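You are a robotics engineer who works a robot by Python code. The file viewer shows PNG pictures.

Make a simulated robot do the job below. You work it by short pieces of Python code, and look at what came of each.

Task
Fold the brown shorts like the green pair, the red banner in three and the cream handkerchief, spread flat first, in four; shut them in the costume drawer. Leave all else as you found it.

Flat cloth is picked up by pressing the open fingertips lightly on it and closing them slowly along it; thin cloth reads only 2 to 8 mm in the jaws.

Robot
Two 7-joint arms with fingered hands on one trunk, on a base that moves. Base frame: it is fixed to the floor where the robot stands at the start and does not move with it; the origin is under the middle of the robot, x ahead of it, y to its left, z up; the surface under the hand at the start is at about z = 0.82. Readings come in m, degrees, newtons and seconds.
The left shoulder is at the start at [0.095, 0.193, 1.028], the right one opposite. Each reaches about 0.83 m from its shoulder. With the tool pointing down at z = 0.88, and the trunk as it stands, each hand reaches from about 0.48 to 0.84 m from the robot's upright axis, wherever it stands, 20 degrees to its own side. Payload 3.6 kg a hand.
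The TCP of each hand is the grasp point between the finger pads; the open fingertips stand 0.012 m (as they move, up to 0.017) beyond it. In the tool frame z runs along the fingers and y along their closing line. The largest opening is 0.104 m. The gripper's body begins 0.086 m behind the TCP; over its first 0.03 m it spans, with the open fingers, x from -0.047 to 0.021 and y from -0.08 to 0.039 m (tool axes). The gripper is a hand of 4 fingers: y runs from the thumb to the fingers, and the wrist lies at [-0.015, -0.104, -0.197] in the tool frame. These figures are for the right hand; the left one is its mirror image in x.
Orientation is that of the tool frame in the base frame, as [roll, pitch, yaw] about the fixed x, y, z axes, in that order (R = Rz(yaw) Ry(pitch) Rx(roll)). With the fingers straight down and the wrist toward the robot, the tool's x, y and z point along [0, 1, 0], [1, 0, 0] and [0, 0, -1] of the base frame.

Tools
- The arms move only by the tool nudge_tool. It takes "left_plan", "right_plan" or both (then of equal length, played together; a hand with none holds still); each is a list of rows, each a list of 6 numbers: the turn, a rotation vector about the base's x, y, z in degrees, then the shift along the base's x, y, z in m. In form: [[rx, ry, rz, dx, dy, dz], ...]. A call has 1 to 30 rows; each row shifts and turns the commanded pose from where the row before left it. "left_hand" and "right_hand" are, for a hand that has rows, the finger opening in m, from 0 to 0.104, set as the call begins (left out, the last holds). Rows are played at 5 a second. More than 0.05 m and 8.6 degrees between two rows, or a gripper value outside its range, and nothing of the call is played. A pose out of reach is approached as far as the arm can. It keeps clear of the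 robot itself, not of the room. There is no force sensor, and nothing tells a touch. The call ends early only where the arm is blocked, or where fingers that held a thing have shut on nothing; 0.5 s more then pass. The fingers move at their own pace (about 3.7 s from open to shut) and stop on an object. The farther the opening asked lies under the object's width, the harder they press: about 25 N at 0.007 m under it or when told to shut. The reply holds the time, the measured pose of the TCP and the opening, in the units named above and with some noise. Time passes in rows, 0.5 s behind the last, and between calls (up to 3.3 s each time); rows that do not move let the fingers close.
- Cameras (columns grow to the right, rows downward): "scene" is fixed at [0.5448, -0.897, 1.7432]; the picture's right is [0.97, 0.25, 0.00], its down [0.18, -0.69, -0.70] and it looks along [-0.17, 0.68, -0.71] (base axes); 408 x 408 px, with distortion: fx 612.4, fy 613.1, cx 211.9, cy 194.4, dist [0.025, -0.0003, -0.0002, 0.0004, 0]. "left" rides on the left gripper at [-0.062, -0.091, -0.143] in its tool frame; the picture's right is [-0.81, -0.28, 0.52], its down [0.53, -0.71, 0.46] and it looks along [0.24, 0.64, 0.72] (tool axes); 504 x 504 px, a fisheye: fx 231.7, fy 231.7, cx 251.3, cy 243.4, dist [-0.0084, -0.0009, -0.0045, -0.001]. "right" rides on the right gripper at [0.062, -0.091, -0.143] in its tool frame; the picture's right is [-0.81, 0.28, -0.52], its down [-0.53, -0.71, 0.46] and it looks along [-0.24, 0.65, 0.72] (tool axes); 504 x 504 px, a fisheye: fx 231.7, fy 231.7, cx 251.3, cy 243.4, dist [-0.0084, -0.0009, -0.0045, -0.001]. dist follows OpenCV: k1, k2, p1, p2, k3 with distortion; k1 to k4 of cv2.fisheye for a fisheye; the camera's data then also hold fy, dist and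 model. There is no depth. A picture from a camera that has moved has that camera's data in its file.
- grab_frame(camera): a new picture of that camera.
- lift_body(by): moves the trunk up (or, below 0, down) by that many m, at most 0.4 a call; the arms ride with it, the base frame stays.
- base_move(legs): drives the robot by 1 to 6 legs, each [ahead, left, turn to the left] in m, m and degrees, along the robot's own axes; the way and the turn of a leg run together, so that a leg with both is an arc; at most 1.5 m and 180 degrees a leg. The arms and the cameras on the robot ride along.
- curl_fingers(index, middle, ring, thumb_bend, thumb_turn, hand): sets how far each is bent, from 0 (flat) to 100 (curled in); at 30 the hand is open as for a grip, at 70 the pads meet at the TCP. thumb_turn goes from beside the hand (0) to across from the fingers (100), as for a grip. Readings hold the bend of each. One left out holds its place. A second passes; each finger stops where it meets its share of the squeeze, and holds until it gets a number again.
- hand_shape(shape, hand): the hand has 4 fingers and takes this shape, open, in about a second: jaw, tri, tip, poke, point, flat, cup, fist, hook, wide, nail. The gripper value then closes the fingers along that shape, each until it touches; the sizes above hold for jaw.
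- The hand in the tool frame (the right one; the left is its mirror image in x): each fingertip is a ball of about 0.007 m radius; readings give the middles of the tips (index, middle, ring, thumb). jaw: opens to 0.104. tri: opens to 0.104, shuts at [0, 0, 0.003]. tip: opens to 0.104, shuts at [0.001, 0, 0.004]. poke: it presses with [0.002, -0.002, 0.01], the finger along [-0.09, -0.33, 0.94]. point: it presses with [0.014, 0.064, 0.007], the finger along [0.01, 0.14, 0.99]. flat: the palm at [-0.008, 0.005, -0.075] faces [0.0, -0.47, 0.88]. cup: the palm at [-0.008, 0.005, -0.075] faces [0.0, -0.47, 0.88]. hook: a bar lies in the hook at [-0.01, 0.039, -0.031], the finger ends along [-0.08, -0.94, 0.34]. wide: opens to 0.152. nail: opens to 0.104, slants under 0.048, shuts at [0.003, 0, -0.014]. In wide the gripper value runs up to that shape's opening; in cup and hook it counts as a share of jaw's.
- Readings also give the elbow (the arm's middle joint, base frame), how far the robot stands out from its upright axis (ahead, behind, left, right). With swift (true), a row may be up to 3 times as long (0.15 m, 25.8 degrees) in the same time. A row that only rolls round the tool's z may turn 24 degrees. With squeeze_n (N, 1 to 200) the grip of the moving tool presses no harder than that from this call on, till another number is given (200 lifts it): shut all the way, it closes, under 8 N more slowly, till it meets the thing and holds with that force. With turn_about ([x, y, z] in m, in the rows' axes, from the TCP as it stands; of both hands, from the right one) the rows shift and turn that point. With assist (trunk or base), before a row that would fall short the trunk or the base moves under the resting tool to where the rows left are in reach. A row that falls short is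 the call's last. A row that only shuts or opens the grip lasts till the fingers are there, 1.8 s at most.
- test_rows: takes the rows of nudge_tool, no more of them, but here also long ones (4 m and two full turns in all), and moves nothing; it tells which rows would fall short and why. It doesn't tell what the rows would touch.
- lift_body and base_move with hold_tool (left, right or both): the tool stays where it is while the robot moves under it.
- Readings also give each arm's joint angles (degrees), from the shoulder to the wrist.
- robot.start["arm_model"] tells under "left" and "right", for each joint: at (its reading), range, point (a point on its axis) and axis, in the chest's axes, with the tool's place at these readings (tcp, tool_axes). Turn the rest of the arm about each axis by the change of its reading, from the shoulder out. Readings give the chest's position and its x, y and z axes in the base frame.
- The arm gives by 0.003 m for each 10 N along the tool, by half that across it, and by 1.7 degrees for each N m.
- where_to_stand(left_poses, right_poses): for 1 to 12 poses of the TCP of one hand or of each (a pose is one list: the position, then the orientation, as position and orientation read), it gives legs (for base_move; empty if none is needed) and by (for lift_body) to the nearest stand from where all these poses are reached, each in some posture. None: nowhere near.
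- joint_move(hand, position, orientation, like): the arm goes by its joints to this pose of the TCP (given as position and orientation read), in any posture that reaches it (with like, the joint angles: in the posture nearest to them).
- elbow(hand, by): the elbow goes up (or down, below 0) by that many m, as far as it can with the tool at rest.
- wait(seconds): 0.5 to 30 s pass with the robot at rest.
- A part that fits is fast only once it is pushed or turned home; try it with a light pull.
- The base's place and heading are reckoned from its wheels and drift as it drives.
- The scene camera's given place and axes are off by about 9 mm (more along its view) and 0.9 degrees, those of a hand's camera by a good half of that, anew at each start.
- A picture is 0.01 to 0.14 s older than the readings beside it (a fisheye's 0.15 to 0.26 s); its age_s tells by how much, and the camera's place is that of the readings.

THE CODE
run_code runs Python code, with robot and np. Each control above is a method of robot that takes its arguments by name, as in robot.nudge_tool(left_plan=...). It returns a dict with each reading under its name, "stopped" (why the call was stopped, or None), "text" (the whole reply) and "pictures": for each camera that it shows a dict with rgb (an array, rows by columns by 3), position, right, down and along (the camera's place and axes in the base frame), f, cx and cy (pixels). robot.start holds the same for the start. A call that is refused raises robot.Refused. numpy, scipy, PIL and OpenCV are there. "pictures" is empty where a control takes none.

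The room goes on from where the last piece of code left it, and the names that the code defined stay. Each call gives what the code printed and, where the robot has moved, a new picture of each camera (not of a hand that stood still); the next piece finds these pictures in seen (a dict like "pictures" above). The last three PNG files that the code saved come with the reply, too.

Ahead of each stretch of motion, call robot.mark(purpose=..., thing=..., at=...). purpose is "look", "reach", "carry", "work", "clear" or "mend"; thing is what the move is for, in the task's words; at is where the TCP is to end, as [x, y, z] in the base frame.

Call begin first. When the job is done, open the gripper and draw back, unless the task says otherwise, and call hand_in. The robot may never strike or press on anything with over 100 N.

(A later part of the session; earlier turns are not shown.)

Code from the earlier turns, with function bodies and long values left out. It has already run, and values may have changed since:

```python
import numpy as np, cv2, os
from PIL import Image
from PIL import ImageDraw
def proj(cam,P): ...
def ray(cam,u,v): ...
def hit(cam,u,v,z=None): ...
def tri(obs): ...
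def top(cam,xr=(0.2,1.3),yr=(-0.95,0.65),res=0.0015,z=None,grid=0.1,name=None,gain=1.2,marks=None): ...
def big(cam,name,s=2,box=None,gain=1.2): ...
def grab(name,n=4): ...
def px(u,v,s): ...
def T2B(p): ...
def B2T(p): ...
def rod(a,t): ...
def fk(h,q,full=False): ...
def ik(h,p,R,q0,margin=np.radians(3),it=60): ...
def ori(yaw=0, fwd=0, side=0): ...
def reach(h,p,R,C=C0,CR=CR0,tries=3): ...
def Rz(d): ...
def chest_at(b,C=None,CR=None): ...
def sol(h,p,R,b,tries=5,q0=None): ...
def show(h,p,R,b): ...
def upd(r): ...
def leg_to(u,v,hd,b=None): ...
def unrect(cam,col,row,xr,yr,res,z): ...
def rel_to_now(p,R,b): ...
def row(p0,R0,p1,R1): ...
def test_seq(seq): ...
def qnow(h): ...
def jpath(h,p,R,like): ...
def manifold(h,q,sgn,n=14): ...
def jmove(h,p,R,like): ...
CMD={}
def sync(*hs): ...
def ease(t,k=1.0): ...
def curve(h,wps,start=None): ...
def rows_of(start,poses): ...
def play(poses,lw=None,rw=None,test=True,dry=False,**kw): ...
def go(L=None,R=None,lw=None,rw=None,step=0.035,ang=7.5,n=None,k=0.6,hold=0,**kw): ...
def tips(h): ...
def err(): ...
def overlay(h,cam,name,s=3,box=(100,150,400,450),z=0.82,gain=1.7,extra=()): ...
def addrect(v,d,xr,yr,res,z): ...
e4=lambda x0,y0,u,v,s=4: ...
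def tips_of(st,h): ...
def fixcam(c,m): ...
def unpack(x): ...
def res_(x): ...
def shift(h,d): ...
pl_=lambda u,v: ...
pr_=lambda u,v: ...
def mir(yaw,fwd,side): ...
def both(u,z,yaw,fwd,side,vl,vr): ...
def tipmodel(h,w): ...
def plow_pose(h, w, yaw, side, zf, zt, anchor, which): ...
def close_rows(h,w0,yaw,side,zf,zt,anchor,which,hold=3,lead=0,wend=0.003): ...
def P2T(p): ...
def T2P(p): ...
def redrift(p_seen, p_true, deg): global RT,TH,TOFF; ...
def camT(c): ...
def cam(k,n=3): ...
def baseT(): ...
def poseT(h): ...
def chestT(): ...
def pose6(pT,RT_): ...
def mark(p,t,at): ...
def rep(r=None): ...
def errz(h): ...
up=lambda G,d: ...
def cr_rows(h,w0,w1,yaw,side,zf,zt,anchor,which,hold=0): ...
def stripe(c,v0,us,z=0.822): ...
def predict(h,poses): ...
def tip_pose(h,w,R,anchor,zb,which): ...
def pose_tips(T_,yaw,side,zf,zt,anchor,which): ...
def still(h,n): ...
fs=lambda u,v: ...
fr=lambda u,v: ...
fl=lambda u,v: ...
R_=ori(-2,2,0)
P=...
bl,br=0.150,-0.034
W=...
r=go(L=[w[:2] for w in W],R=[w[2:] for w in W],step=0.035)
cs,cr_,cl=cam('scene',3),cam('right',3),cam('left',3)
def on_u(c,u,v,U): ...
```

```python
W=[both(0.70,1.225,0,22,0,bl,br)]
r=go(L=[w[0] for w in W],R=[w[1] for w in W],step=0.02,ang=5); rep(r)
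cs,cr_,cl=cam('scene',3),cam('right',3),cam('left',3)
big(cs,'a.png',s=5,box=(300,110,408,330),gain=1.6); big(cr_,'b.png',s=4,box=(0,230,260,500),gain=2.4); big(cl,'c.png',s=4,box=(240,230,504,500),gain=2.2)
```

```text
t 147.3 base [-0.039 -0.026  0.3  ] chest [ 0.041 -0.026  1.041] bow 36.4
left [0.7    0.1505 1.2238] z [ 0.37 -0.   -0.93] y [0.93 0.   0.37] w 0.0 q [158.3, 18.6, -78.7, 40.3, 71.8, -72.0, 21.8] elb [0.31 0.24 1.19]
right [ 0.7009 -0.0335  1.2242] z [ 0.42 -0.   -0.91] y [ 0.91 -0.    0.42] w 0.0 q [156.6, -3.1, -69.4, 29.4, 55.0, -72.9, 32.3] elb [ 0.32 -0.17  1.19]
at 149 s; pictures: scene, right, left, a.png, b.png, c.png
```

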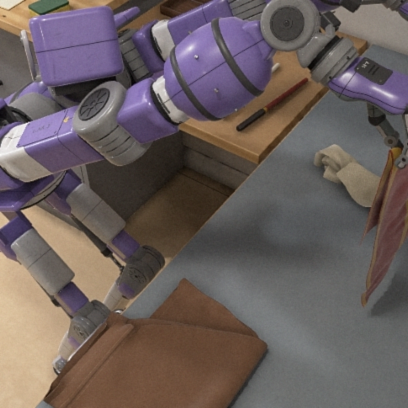

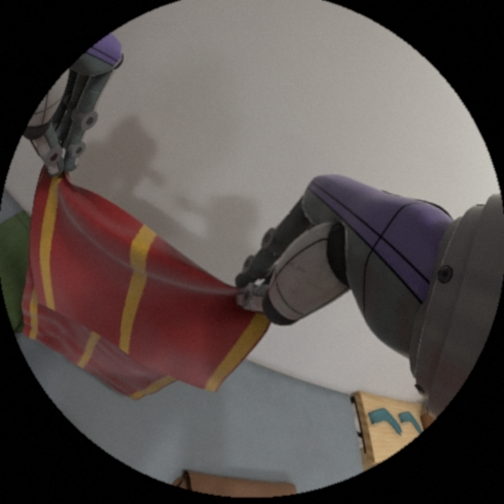

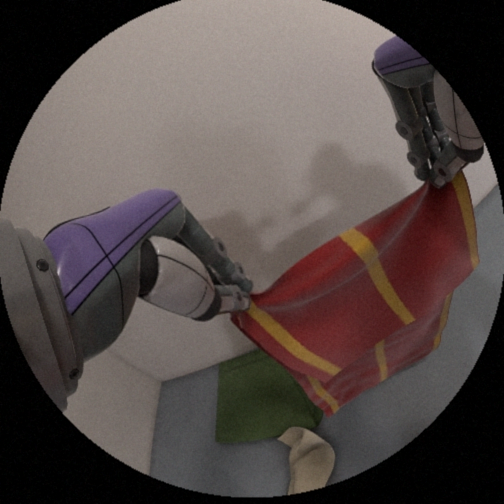

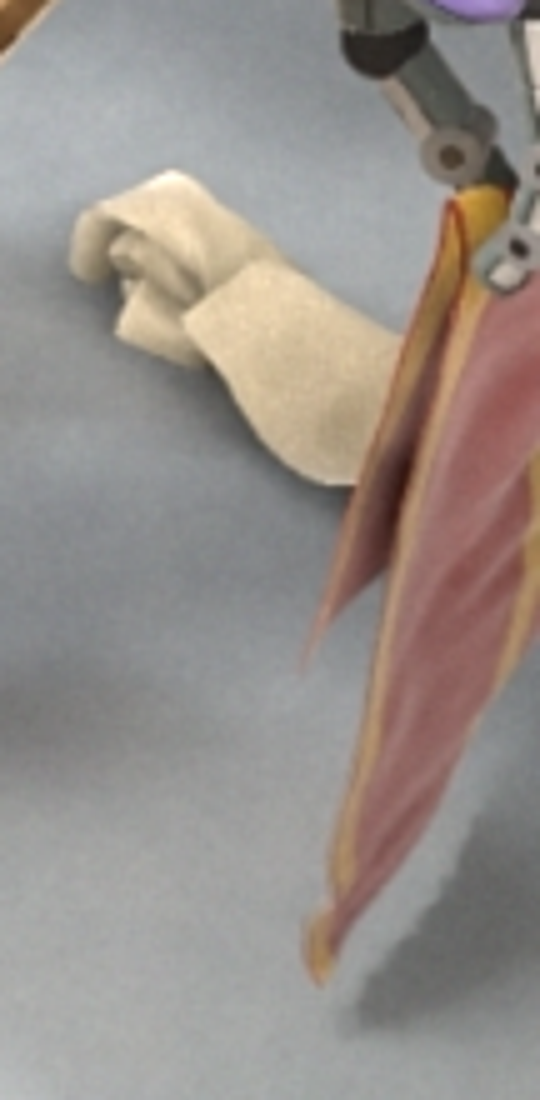

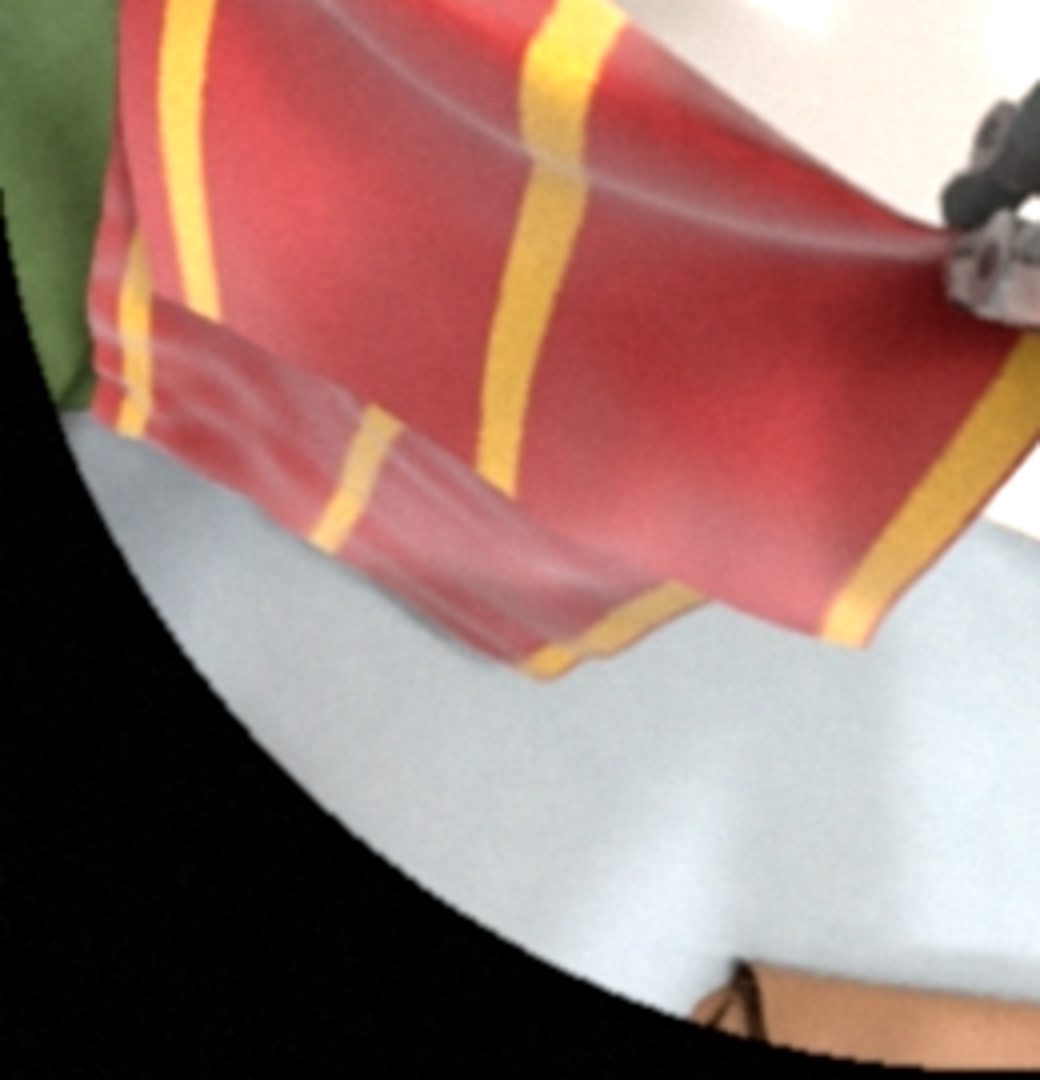

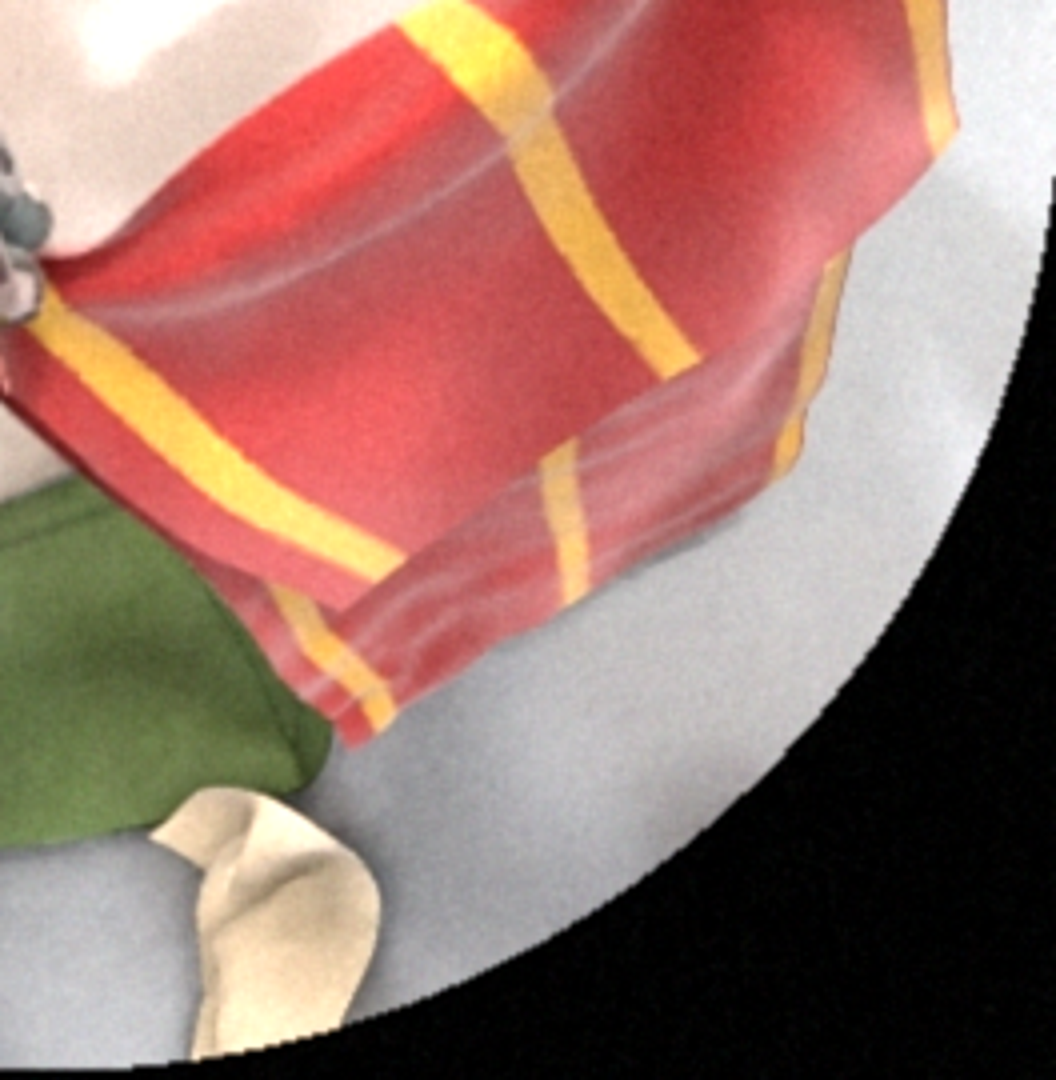

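```python
print(tri([(cs,*e4(300,110,318,985,5)),(cr_,*e4(0,230,548,680,4))]), tri([(cl,*e4(240,230,792,468,4)),(cr_,*e4(0,230,548,680,4))]))
print('mid',tri([(cl,*e4(240,230,574,604,4)),(cr_,*e4(0,230,322,547,4))]),'L',tri([(cl,*e4(240,230,384,725,4)),(cr_,*e4(0,230,130,436,4))]))
print('short R',tri([(cl,*e4(240,230,958,126,4)),(cr_,*e4(0,230,866,648,4))]),'mid',tri([(cl,*e4(240,230,684,370,4)),(cr_,*e4(0,230,495,486,4))]),'L',tri([(cl,*e4(240,230,392,570,4)),(cr_,*e4(0,230,205,317,4))]))
W=[both(0.665,1.17,0,25,0,bl,br),both(0.59,1.06,0,25,0,bl,br),both(0.53,0.96,0,25,0,bl,br),both(0.49,0.885,0,25,0,bl,br),both(0.47,0.85,0,25,0,bl,br)]
go(L=[w[0] for w in W],R=[w[1] for w in W],dry=True); print(predict('left',[w[0] for w in W]),predict('right',[w[1] for w in W]))
```

```text
(array([ 0.69591962, -0.03015018,  0.8793202 ]), [0.000104947633448752, 0.00011985271544564136]) (array([ 0.70384877, -0.03355161,  0.85187324]), [0.0007076822773381453, 0.000707881237297074])
mid (array([0.71208531, 0.09210644, 0.83349499]), [0.0005129219416621391, 0.0005137502916274525]) L (array([0.68930553, 0.1986995 , 0.85391172]), [0.0007414398208826277, 0.000741964220281691])
short R (array([ 0.68756923, -0.09294187,  1.06733416]), [0.0006861151554354813, 0.0006868408727877459]) mid (array([0.69252071, 0.02613997, 1.05113788]), [0.0007498202491231416, 0.0007503106332298146]) L (array([0.69346228, 0.13686593, 1.02837909]), [0.001093266416698031, 0.0010935398523064445])
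N 17
TEST: every row is in reach
left fingertips at the last pose, as now bent (base frame): [[0.497, -0.041, 0.847], [0.498, -0.021, 0.846], [0.504, -0.006, 0.849], [0.49, -0.03, 0.844]]
right fingertips at the last pose, as now bent (base frame): [[0.433, -0.198, 0.847], [0.424, -0.215, 0.847], [0.417, -0.229, 0.848], [0.419, -0.201, 0.843]]
(np.float64(0.925), np.float64(0.96), array([125.,  65., -99., 141.,  20., -75.,  89.])) (np.float64(0.914), np.float64(0.937), array([ 121.,   27.,  -94.,  133.,   21., -104.,   99.]))
at 153 s; pictures: scene
```

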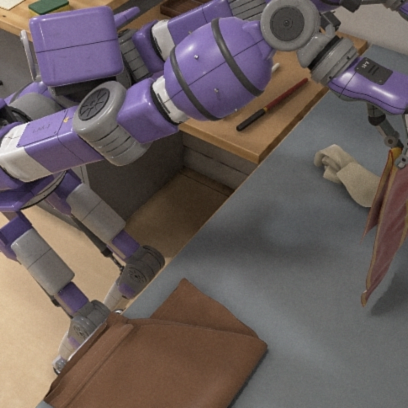

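```python
def pair(u,z,f,vl,vr,du=0.0,yaw=0):
    return ([u+du,vl,z],ori(yaw,f,0)),([u,vr,z],ori(yaw,f,0))
W=[pair(0.675,1.18,25,0.145,-0.039,0.004,-1),pair(0.60,1.07,25,0.143,-0.04,0.014,-3),pair(0.535,0.97,25,0.142,-0.04,0.022,-6),pair(0.49,0.885,24,0.141,-0.04,0.026,-7),pair(0.468,0.848,22,0.141,-0.04,0.026,-7),pair(0.452,0.84,20,0.141,-0.04,0.026,-7)]
mark('work','red banner',W[-1][1][0])
r=go(L=[w[0] for w in W],R=[w[1] for w in W],step=0.03); rep(r)
cs=cam('scene',3); top(cs,xr=(0.3,0.85),yr=(-0.2,0.35),res=0.0007,z=0.823,name='a.png',gain=1.3,grid=0.05)
```

```text
t 158.1 base [-0.039 -0.026  0.3  ] chest [ 0.041 -0.027  1.04 ] bow 36.5
left [0.4783 0.1417 0.8389] z [ 0.34 -0.04 -0.94] y [ 0.93 -0.11  0.34] w 0.0 q [123.8, 66.4, -96.5, 139.4, 26.5, -67.3, 80.6] elb [0.2  0.44 1.02]
right [ 0.4523 -0.0394  0.8399] z [ 0.39 -0.05 -0.92] y [ 0.91 -0.11  0.39] w 0.0 q [121.3, 22.9, -96.1, 133.3, 25.1, -112.8, 107.2] elb [ 0.36 -0.31  1.  ]
at 158 s; pictures: scene, right, left, a.png
```

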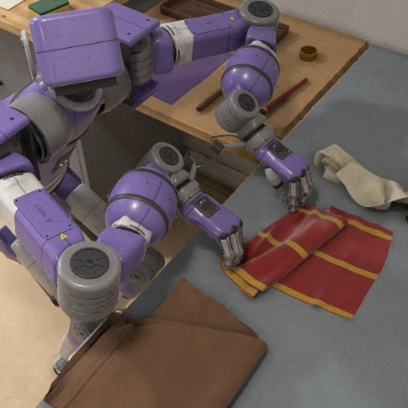

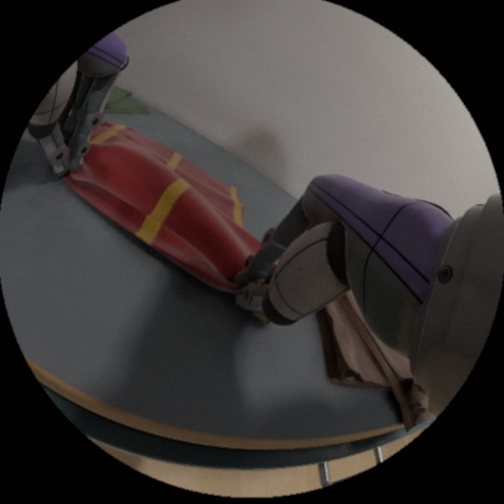

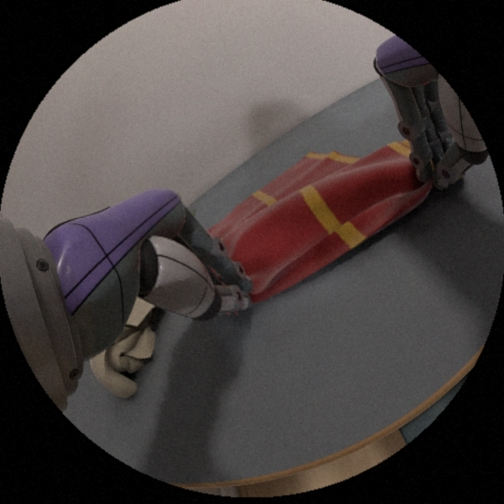

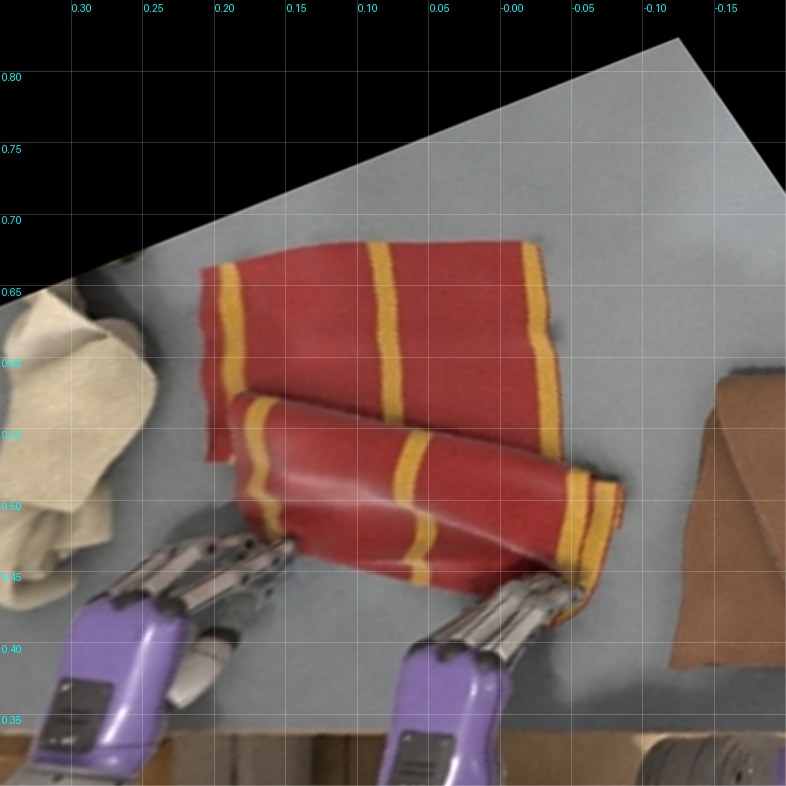

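```python
mark('mend','red banner',[0.335,-0.04,0.84])
b=baseT()
r=upd(robot.base_move(legs=[leg_to(b[0]-0.125,b[1],b[2])])); rep(r); sync()
cs=cam('scene',3); top(cs,xr=(0.25,0.8),yr=(-0.2,0.35),res=0.0007,z=0.823,name='a.png',gain=1.3,grid=0.05)
```

```text
t 159.7 base [-0.16  -0.025  0.4  ] chest [-0.082 -0.027  1.04 ] bow 36.4
left [0.3565 0.1411 0.8394] z [ 0.34 -0.04 -0.94] y [ 0.93 -0.12  0.34] w 0.0 q [123.8, 66.4, -96.4, 139.3, 26.6, -67.3, 80.5] elb [0.08 0.44 1.02]
right [ 0.3304 -0.0401  0.8401] z [ 0.39 -0.05 -0.92] y [ 0.91 -0.11  0.39] w 0.0 q [121.3, 22.9, -96.1, 133.2, 25.1, -112.8, 107.2] elb [ 0.23 -0.31  1.  ]
at 160 s; pictures: scene, right, left, a.png
```

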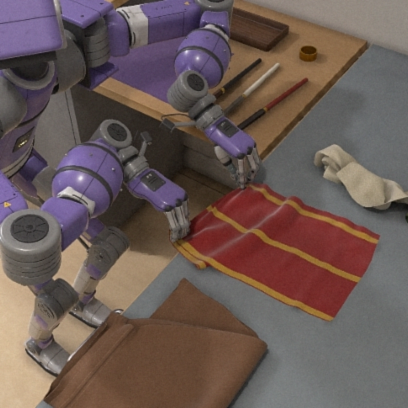

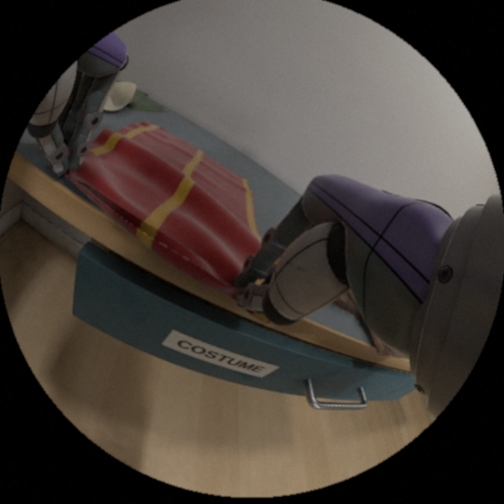

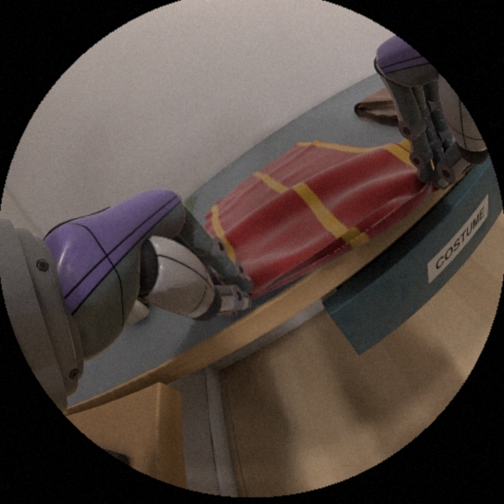

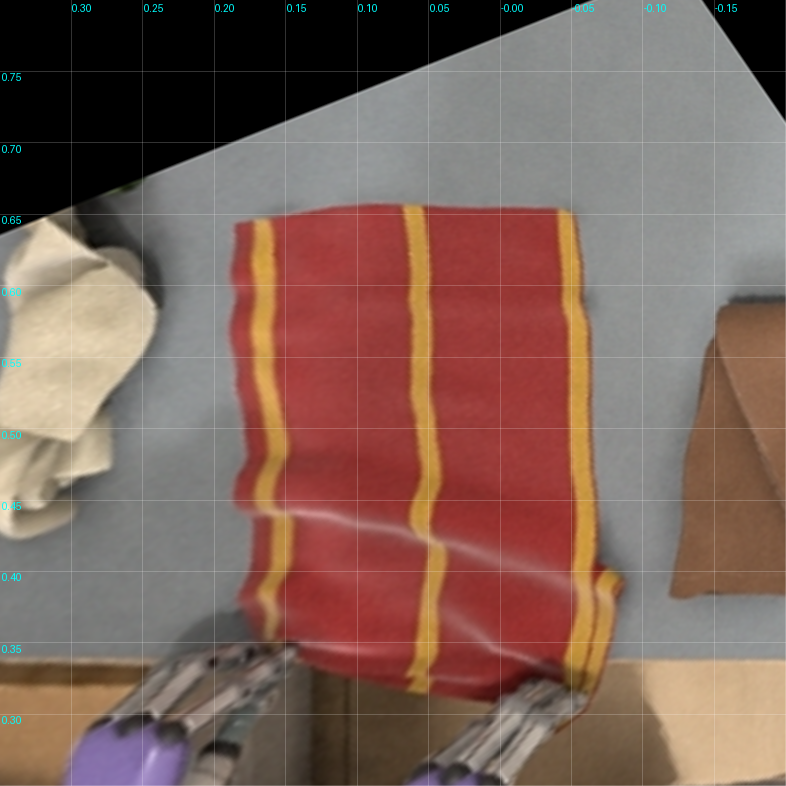

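```python
import inspect
rep()
s=cam('scene',6); l=cam('left',4); r_=cam('right',4)
big(s,'s.png',2.4)
top(s,(0.25,0.98),(-0.6,0.6),0.001,name='ts.png')
I=Image.new('RGB',(1008,504)); I.paste(Image.fromarray(np.clip(l['rgb']*1.3,0,255).astype(np.uint8)),(0,0)); I.paste(Image.fromarray(np.clip(r_['rgb']*1.3,0,255).astype(np.uint8)),(504,0)); I.resize((1612,806),Image.BICUBIC).save('lr.png')
```

```text
t 159.7 base [-0.16  -0.025  0.4  ] chest [-0.082 -0.027  1.04 ] bow 36.4
left [0.3565 0.1411 0.8394] z [ 0.34 -0.04 -0.94] y [ 0.93 -0.12  0.34] w 0.0 q [123.8, 66.4, -96.4, 139.3, 26.6, -67.3, 80.5] elb [0.08 0.44 1.02]
right [ 0.3304 -0.0401  0.8401] z [ 0.39 -0.05 -0.92] y [ 0.91 -0.11  0.39] w 0.0 q [121.3, 22.9, -96.1, 133.2, 25.1, -112.8, 107.2] elb [ 0.23 -0.31  1.  ]
at 160 s; pictures: s.png, ts.png, lr.png
```

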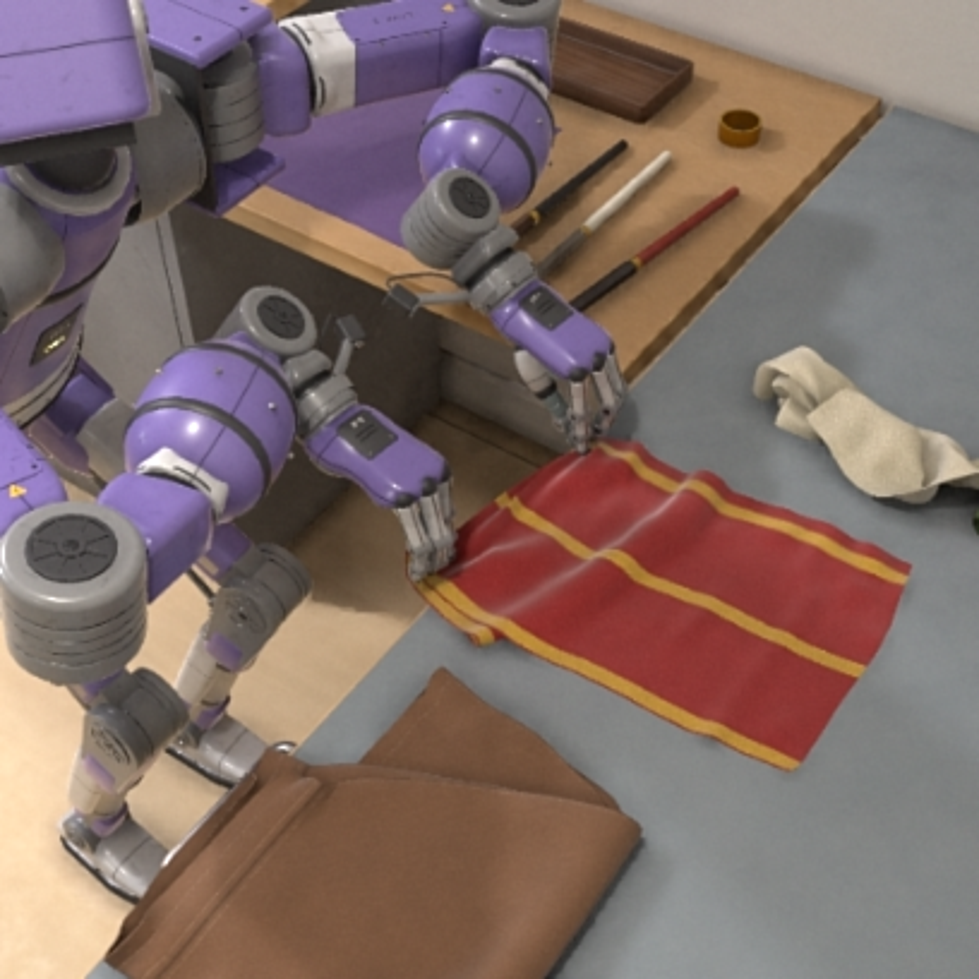

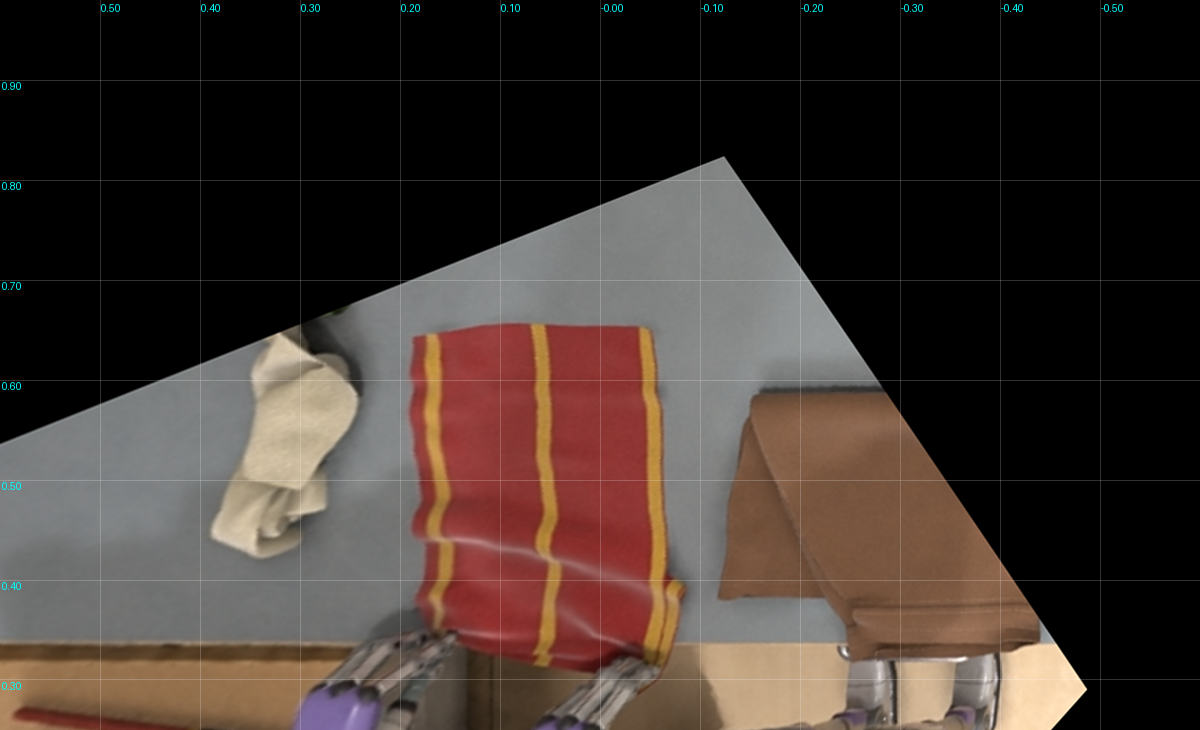

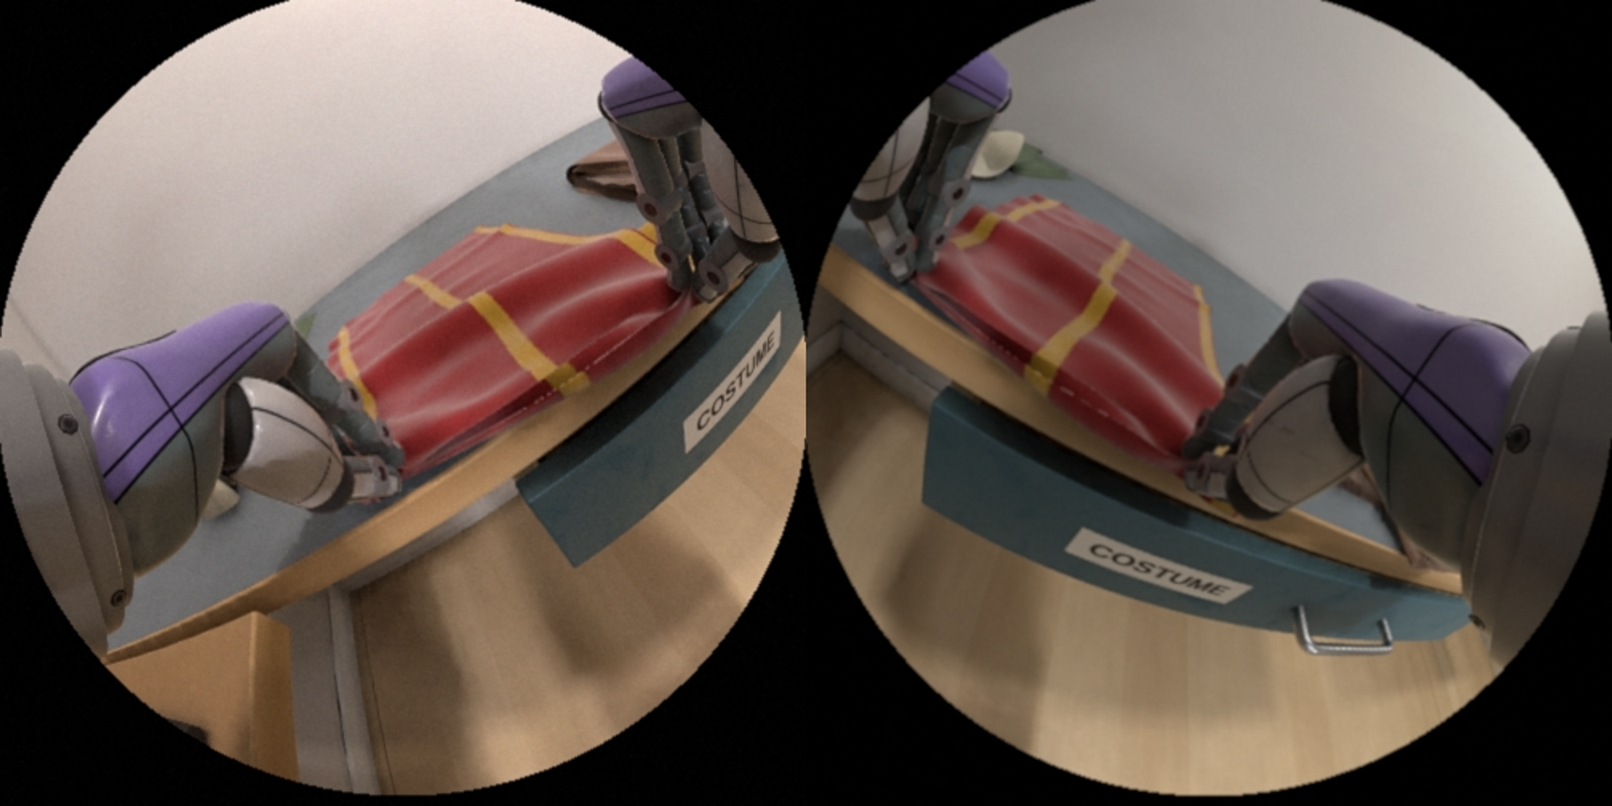

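```python
sync()
Lh=(np.array([0.455,0.160,0.885]),ori(0,5,0)); Rh=(np.array([0.465,-0.035,0.885]),ori(0,5,0))
L1=(CMD['left'][0]+[-0.005,0,0.045],CMD['left'][1]); R1=(CMD['right'][0]+[-0.005,0,0.045],CMD['right'][1])
print(predict('left',[L1,Lh]),predict('right',[R1,Rh]))
go(L=[L1,Lh],R=[R1,Rh],dry=True)
mark('mend','red banner',Rh[0])
r=play({'left':still('left',2),'right':still('right',2)},lw=0.072,rw=0.072)
r=go(L=[L1,Lh],R=[R1,Rh],step=0.025)
rep(r)
s=cam('scene',6); l=cam('left',4); r_=cam('right',4)
big(s,'s.png',2.4)
a=top(l,(0.28,0.72),(-0.12,0.26),0.0006,gain=1.5,grid=0.05); b=top(r_,(0.28,0.72),(-0.12,0.26),0.0006,gain=1.7,grid=0.05)
I=Image.new('RGB',(a.width*2,a.height)); I.paste(a,(0,0)); I.paste(b,(a.width,0)); I.save('t2.png')
I=Image.new('RGB',(1008,504)); I.paste(Image.fromarray(np.clip(l['rgb']*1.3,0,255).astype(np.uint8)),(0,0)); I.paste(Image.fromarray(np.clip(r_['rgb']*1.5,0,255).astype(np.uint8)),(504,0)); I.resize((1612,806),Image.BICUBIC).save('lr.png')
```

```text
(np.float64(0.961), np.float64(0.977), array([135.,  52., -93., 107.,  60., -69.,  61.])) (np.float64(0.962), np.float64(0.995), array([133.,  24., -91.,  96.,  56., -79.,  76.]))
N 8
TEST: every row is in reach
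left fingertips at the last pose, as now bent (base frame): [[0.486, -0.026, 0.88], [0.487, -0.006, 0.882], [0.493, 0.009, 0.885], [0.478, -0.015, 0.881]]
right fingertips at the last pose, as now bent (base frame): [[0.426, -0.197, 0.881], [0.417, -0.214, 0.882], [0.412, -0.227, 0.884], [0.413, -0.199, 0.882]]
t 164.1 base [-0.161 -0.025  0.4  ] chest [-0.082 -0.027  1.042] bow 36.4
left [0.4554 0.1598 0.8852] z [ 0.09  0.   -1.  ] y [ 1.   -0.    0.09] w 0.0715 q [133.3, 51.7, -91.0, 107.1, 59.6, -69.9, 60.6] elb [0.15 0.39 1.06]
right [ 0.4648 -0.0352  0.885 ] z [ 0.08 -0.01 -1.  ] y [1.   0.   0.08] w 0.0734 q [131.9, 23.7, -89.3, 96.1, 55.0, -80.6, 75.3] elb [ 0.23 -0.32  1.06]
at 164 s; pictures: scene, right, left, s.png, t2.png, lr.png
```

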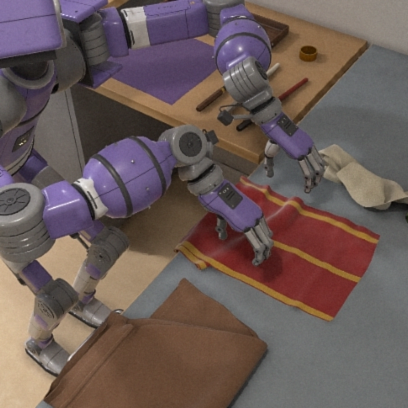

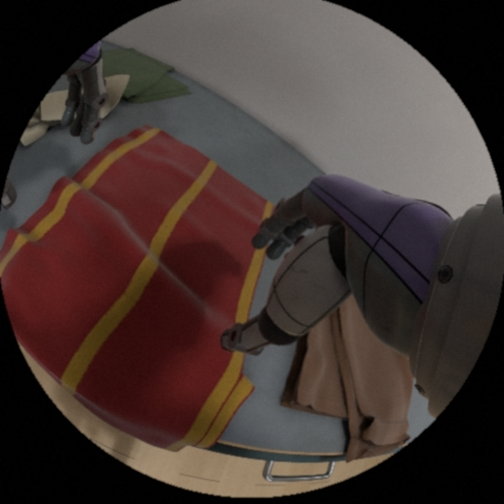

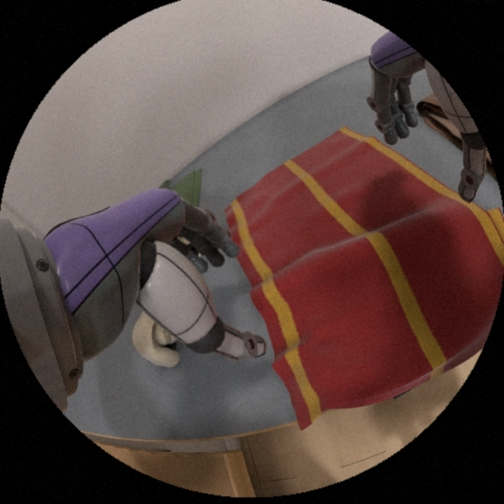

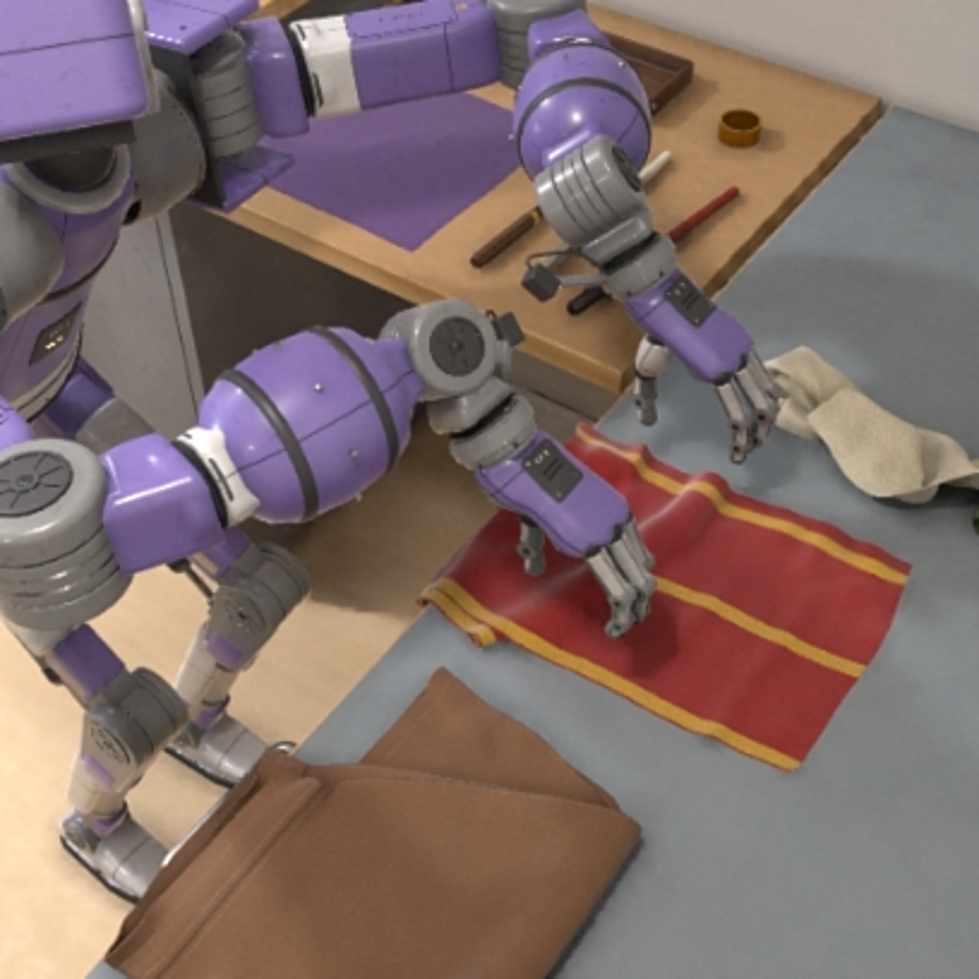

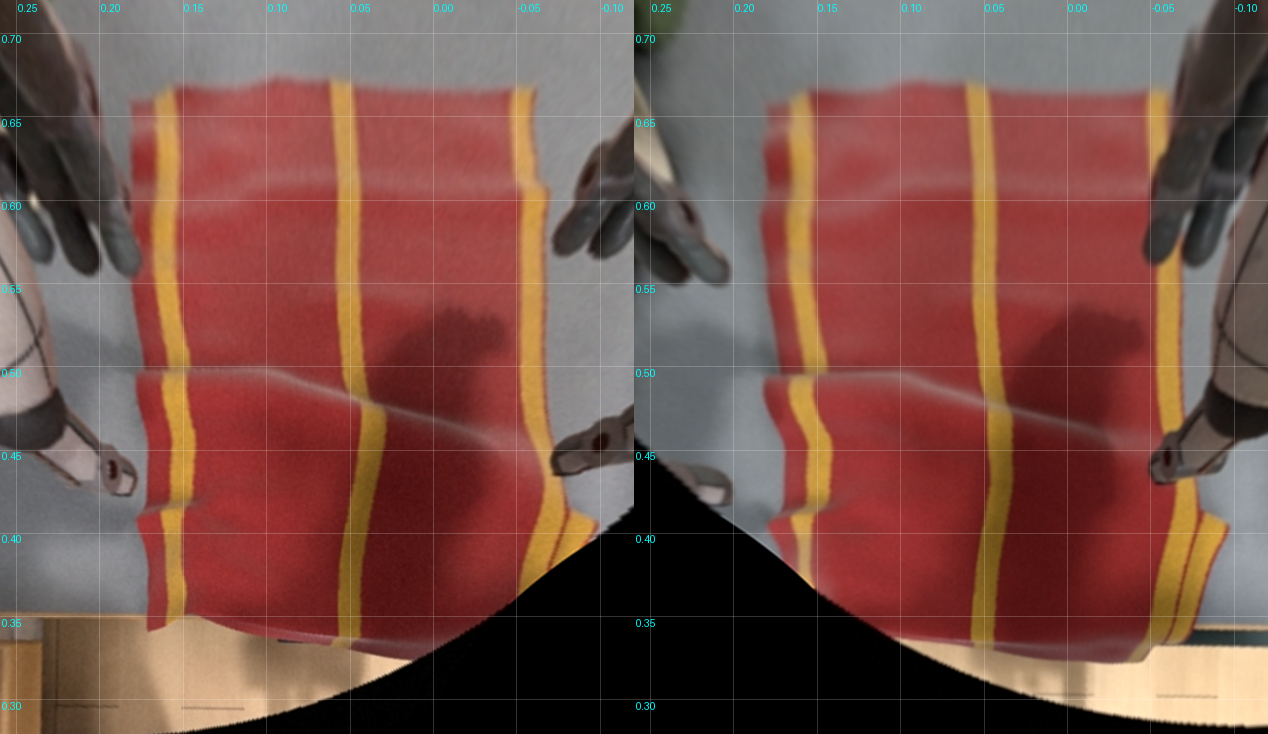

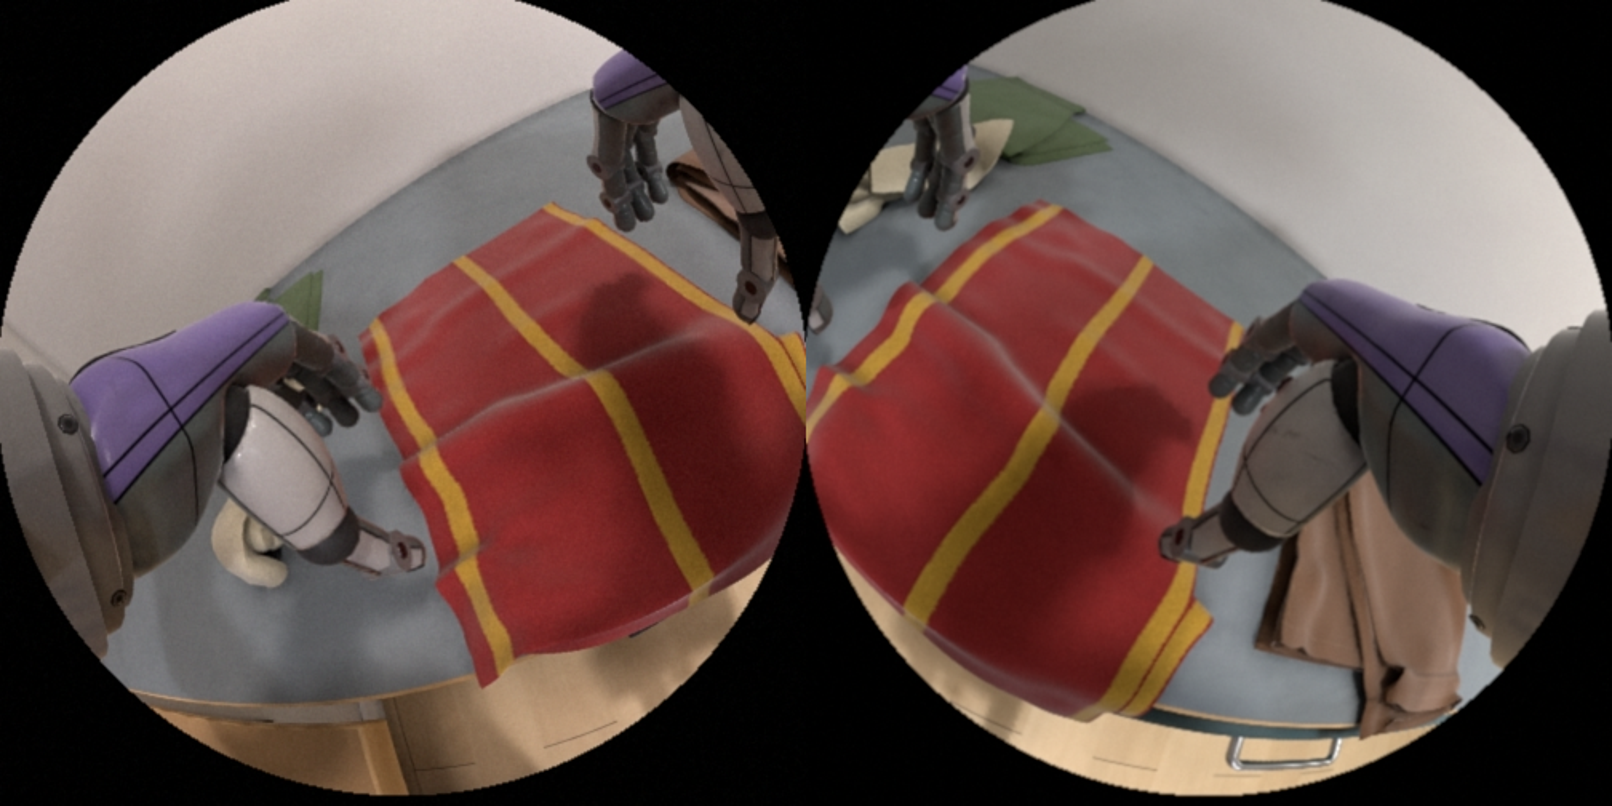

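```python
def yellow(c):
    im=c['rgb'].astype(float); return (im[...,1]-im[...,2])/(im[...,0]+10)
def stripe_profile(cA,cB,v0,ur,half=0.03,n=90):
    # epipolar planes through both cameras, centre of the yellow in each
    A=np.array(cA['position']);B=np.array(cB['position']); out=[]
    YA,YB=yellow(cA).astype(np.float32),yellow(cB).astype(np.float32)
    for u in np.linspace(*ur,n):
        P0=np.array([u,v0(u),0.825]); d=(B-A)/np.linalg.norm(B-A)
        line=P0+np.linspace(-half,half,121)[:,None]*d; res=[]
        for c,Y in((cA,YA),(cB,YB)):
            uv=proj(c,line).astype(np.float32); y=cv2.remap(Y,uv[None,:,0],uv[None,:,1],cv2.INTER_LINEAR)[0]
            w=np.clip(y-0.25,0,0.12)
            res.append(None if w.sum()<1 else (w[:,None]*line).sum(0)/w.sum())
        if res[0] is None or res[1] is None: continue
        a=res[0]-A;b=res[1]-B; t=np.linalg.lstsq(np.c_[a,-b],B-A,rcond=None)[0]; out.append(A+t[0]*a)
    return np.array(out)
import matplotlib; matplotlib.use('Agg')
```

```text
Traceback (most recent call last):
  File "code86", line 17, in <module>
    import matplotlib; matplotlib.use('Agg')
    ^^^^^^^^^^^^^^^^^
ModuleNotFoundError: No module named 'matplotlib'
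at 164 s; pictures: none, as the robot has not moved
```

```python
from scipy.ndimage import gaussian_filter1d as gf
PL=stripe_profile(l,r_,lambda u:0.158,(0.345,0.665),n=130); PM=stripe_profile(l,r_,lambda u:0.047,(0.338,0.670),n=130); PR=stripe_profile(l,r_,lambda u:-0.056,(0.40,0.665),half=0.02,n=110)
I=Image.new('RGB',(1300,600),'white'); D=ImageDraw.Draw(I)
for k,(P,c) in enumerate(((PL,'red'),(PM,'green'),(PR,'blue'))):
    z0=180+k*180; D.line([(0,z0),(1300,z0)],fill='gray')
    for p in P: x=(p[0]-0.3)*3300;y=z0-(p[2]-0.8213)*3300; D.ellipse([x-2,y-2,x+2,y+2],fill=c)
for u in np.arange(0.3,0.7,0.02): D.text(((u-0.3)*3300,585),'%.2f'%u,fill='black'); D.line([((u-0.3)*3300,0),((u-0.3)*3300,580)],fill=(220,220,220))
I.save('p.png')
for P in(PL,PM): print(np.round(P[::6],3).tolist())
big(s,'s.png',6,box=(200,160,400,330))
```

```text
[[0.402, 0.155, 0.827], [0.426, 0.153, 0.817], [0.442, 0.152, 0.816], [0.456, 0.151, 0.818], [0.465, 0.15, 0.829], [0.476, 0.152, 0.833], [0.51, 0.154, 0.818], [0.525, 0.158, 0.818], [0.54, 0.16, 0.818], [0.554, 0.162, 0.819], [0.573, 0.163, 0.818], [0.586, 0.162, 0.821], [0.613, 0.16, 0.819], [0.627, 0.16, 0.82]]
[[0.34, 0.051, 0.826], [0.355, 0.05, 0.82], [0.372, 0.05, 0.817], [0.388, 0.048, 0.815], [0.405, 0.045, 0.815], [0.421, 0.042, 0.816], [0.436, 0.04, 0.82], [0.448, 0.04, 0.83], [0.46, 0.04, 0.834], [0.495, 0.046, 0.817], [0.512, 0.048, 0.817], [0.527, 0.049, 0.817], [0.542, 0.05, 0.819], [0.56, 0.051, 0.816], [0.576, 0.051, 0.816], [0.592, 0.05, 0.817], [0.605, 0.05, 0.819], [0.642, 0.052, 0.817], [0.657, 0.053, 0.818]]
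at 164 s; pictures: p.png, s.png
```

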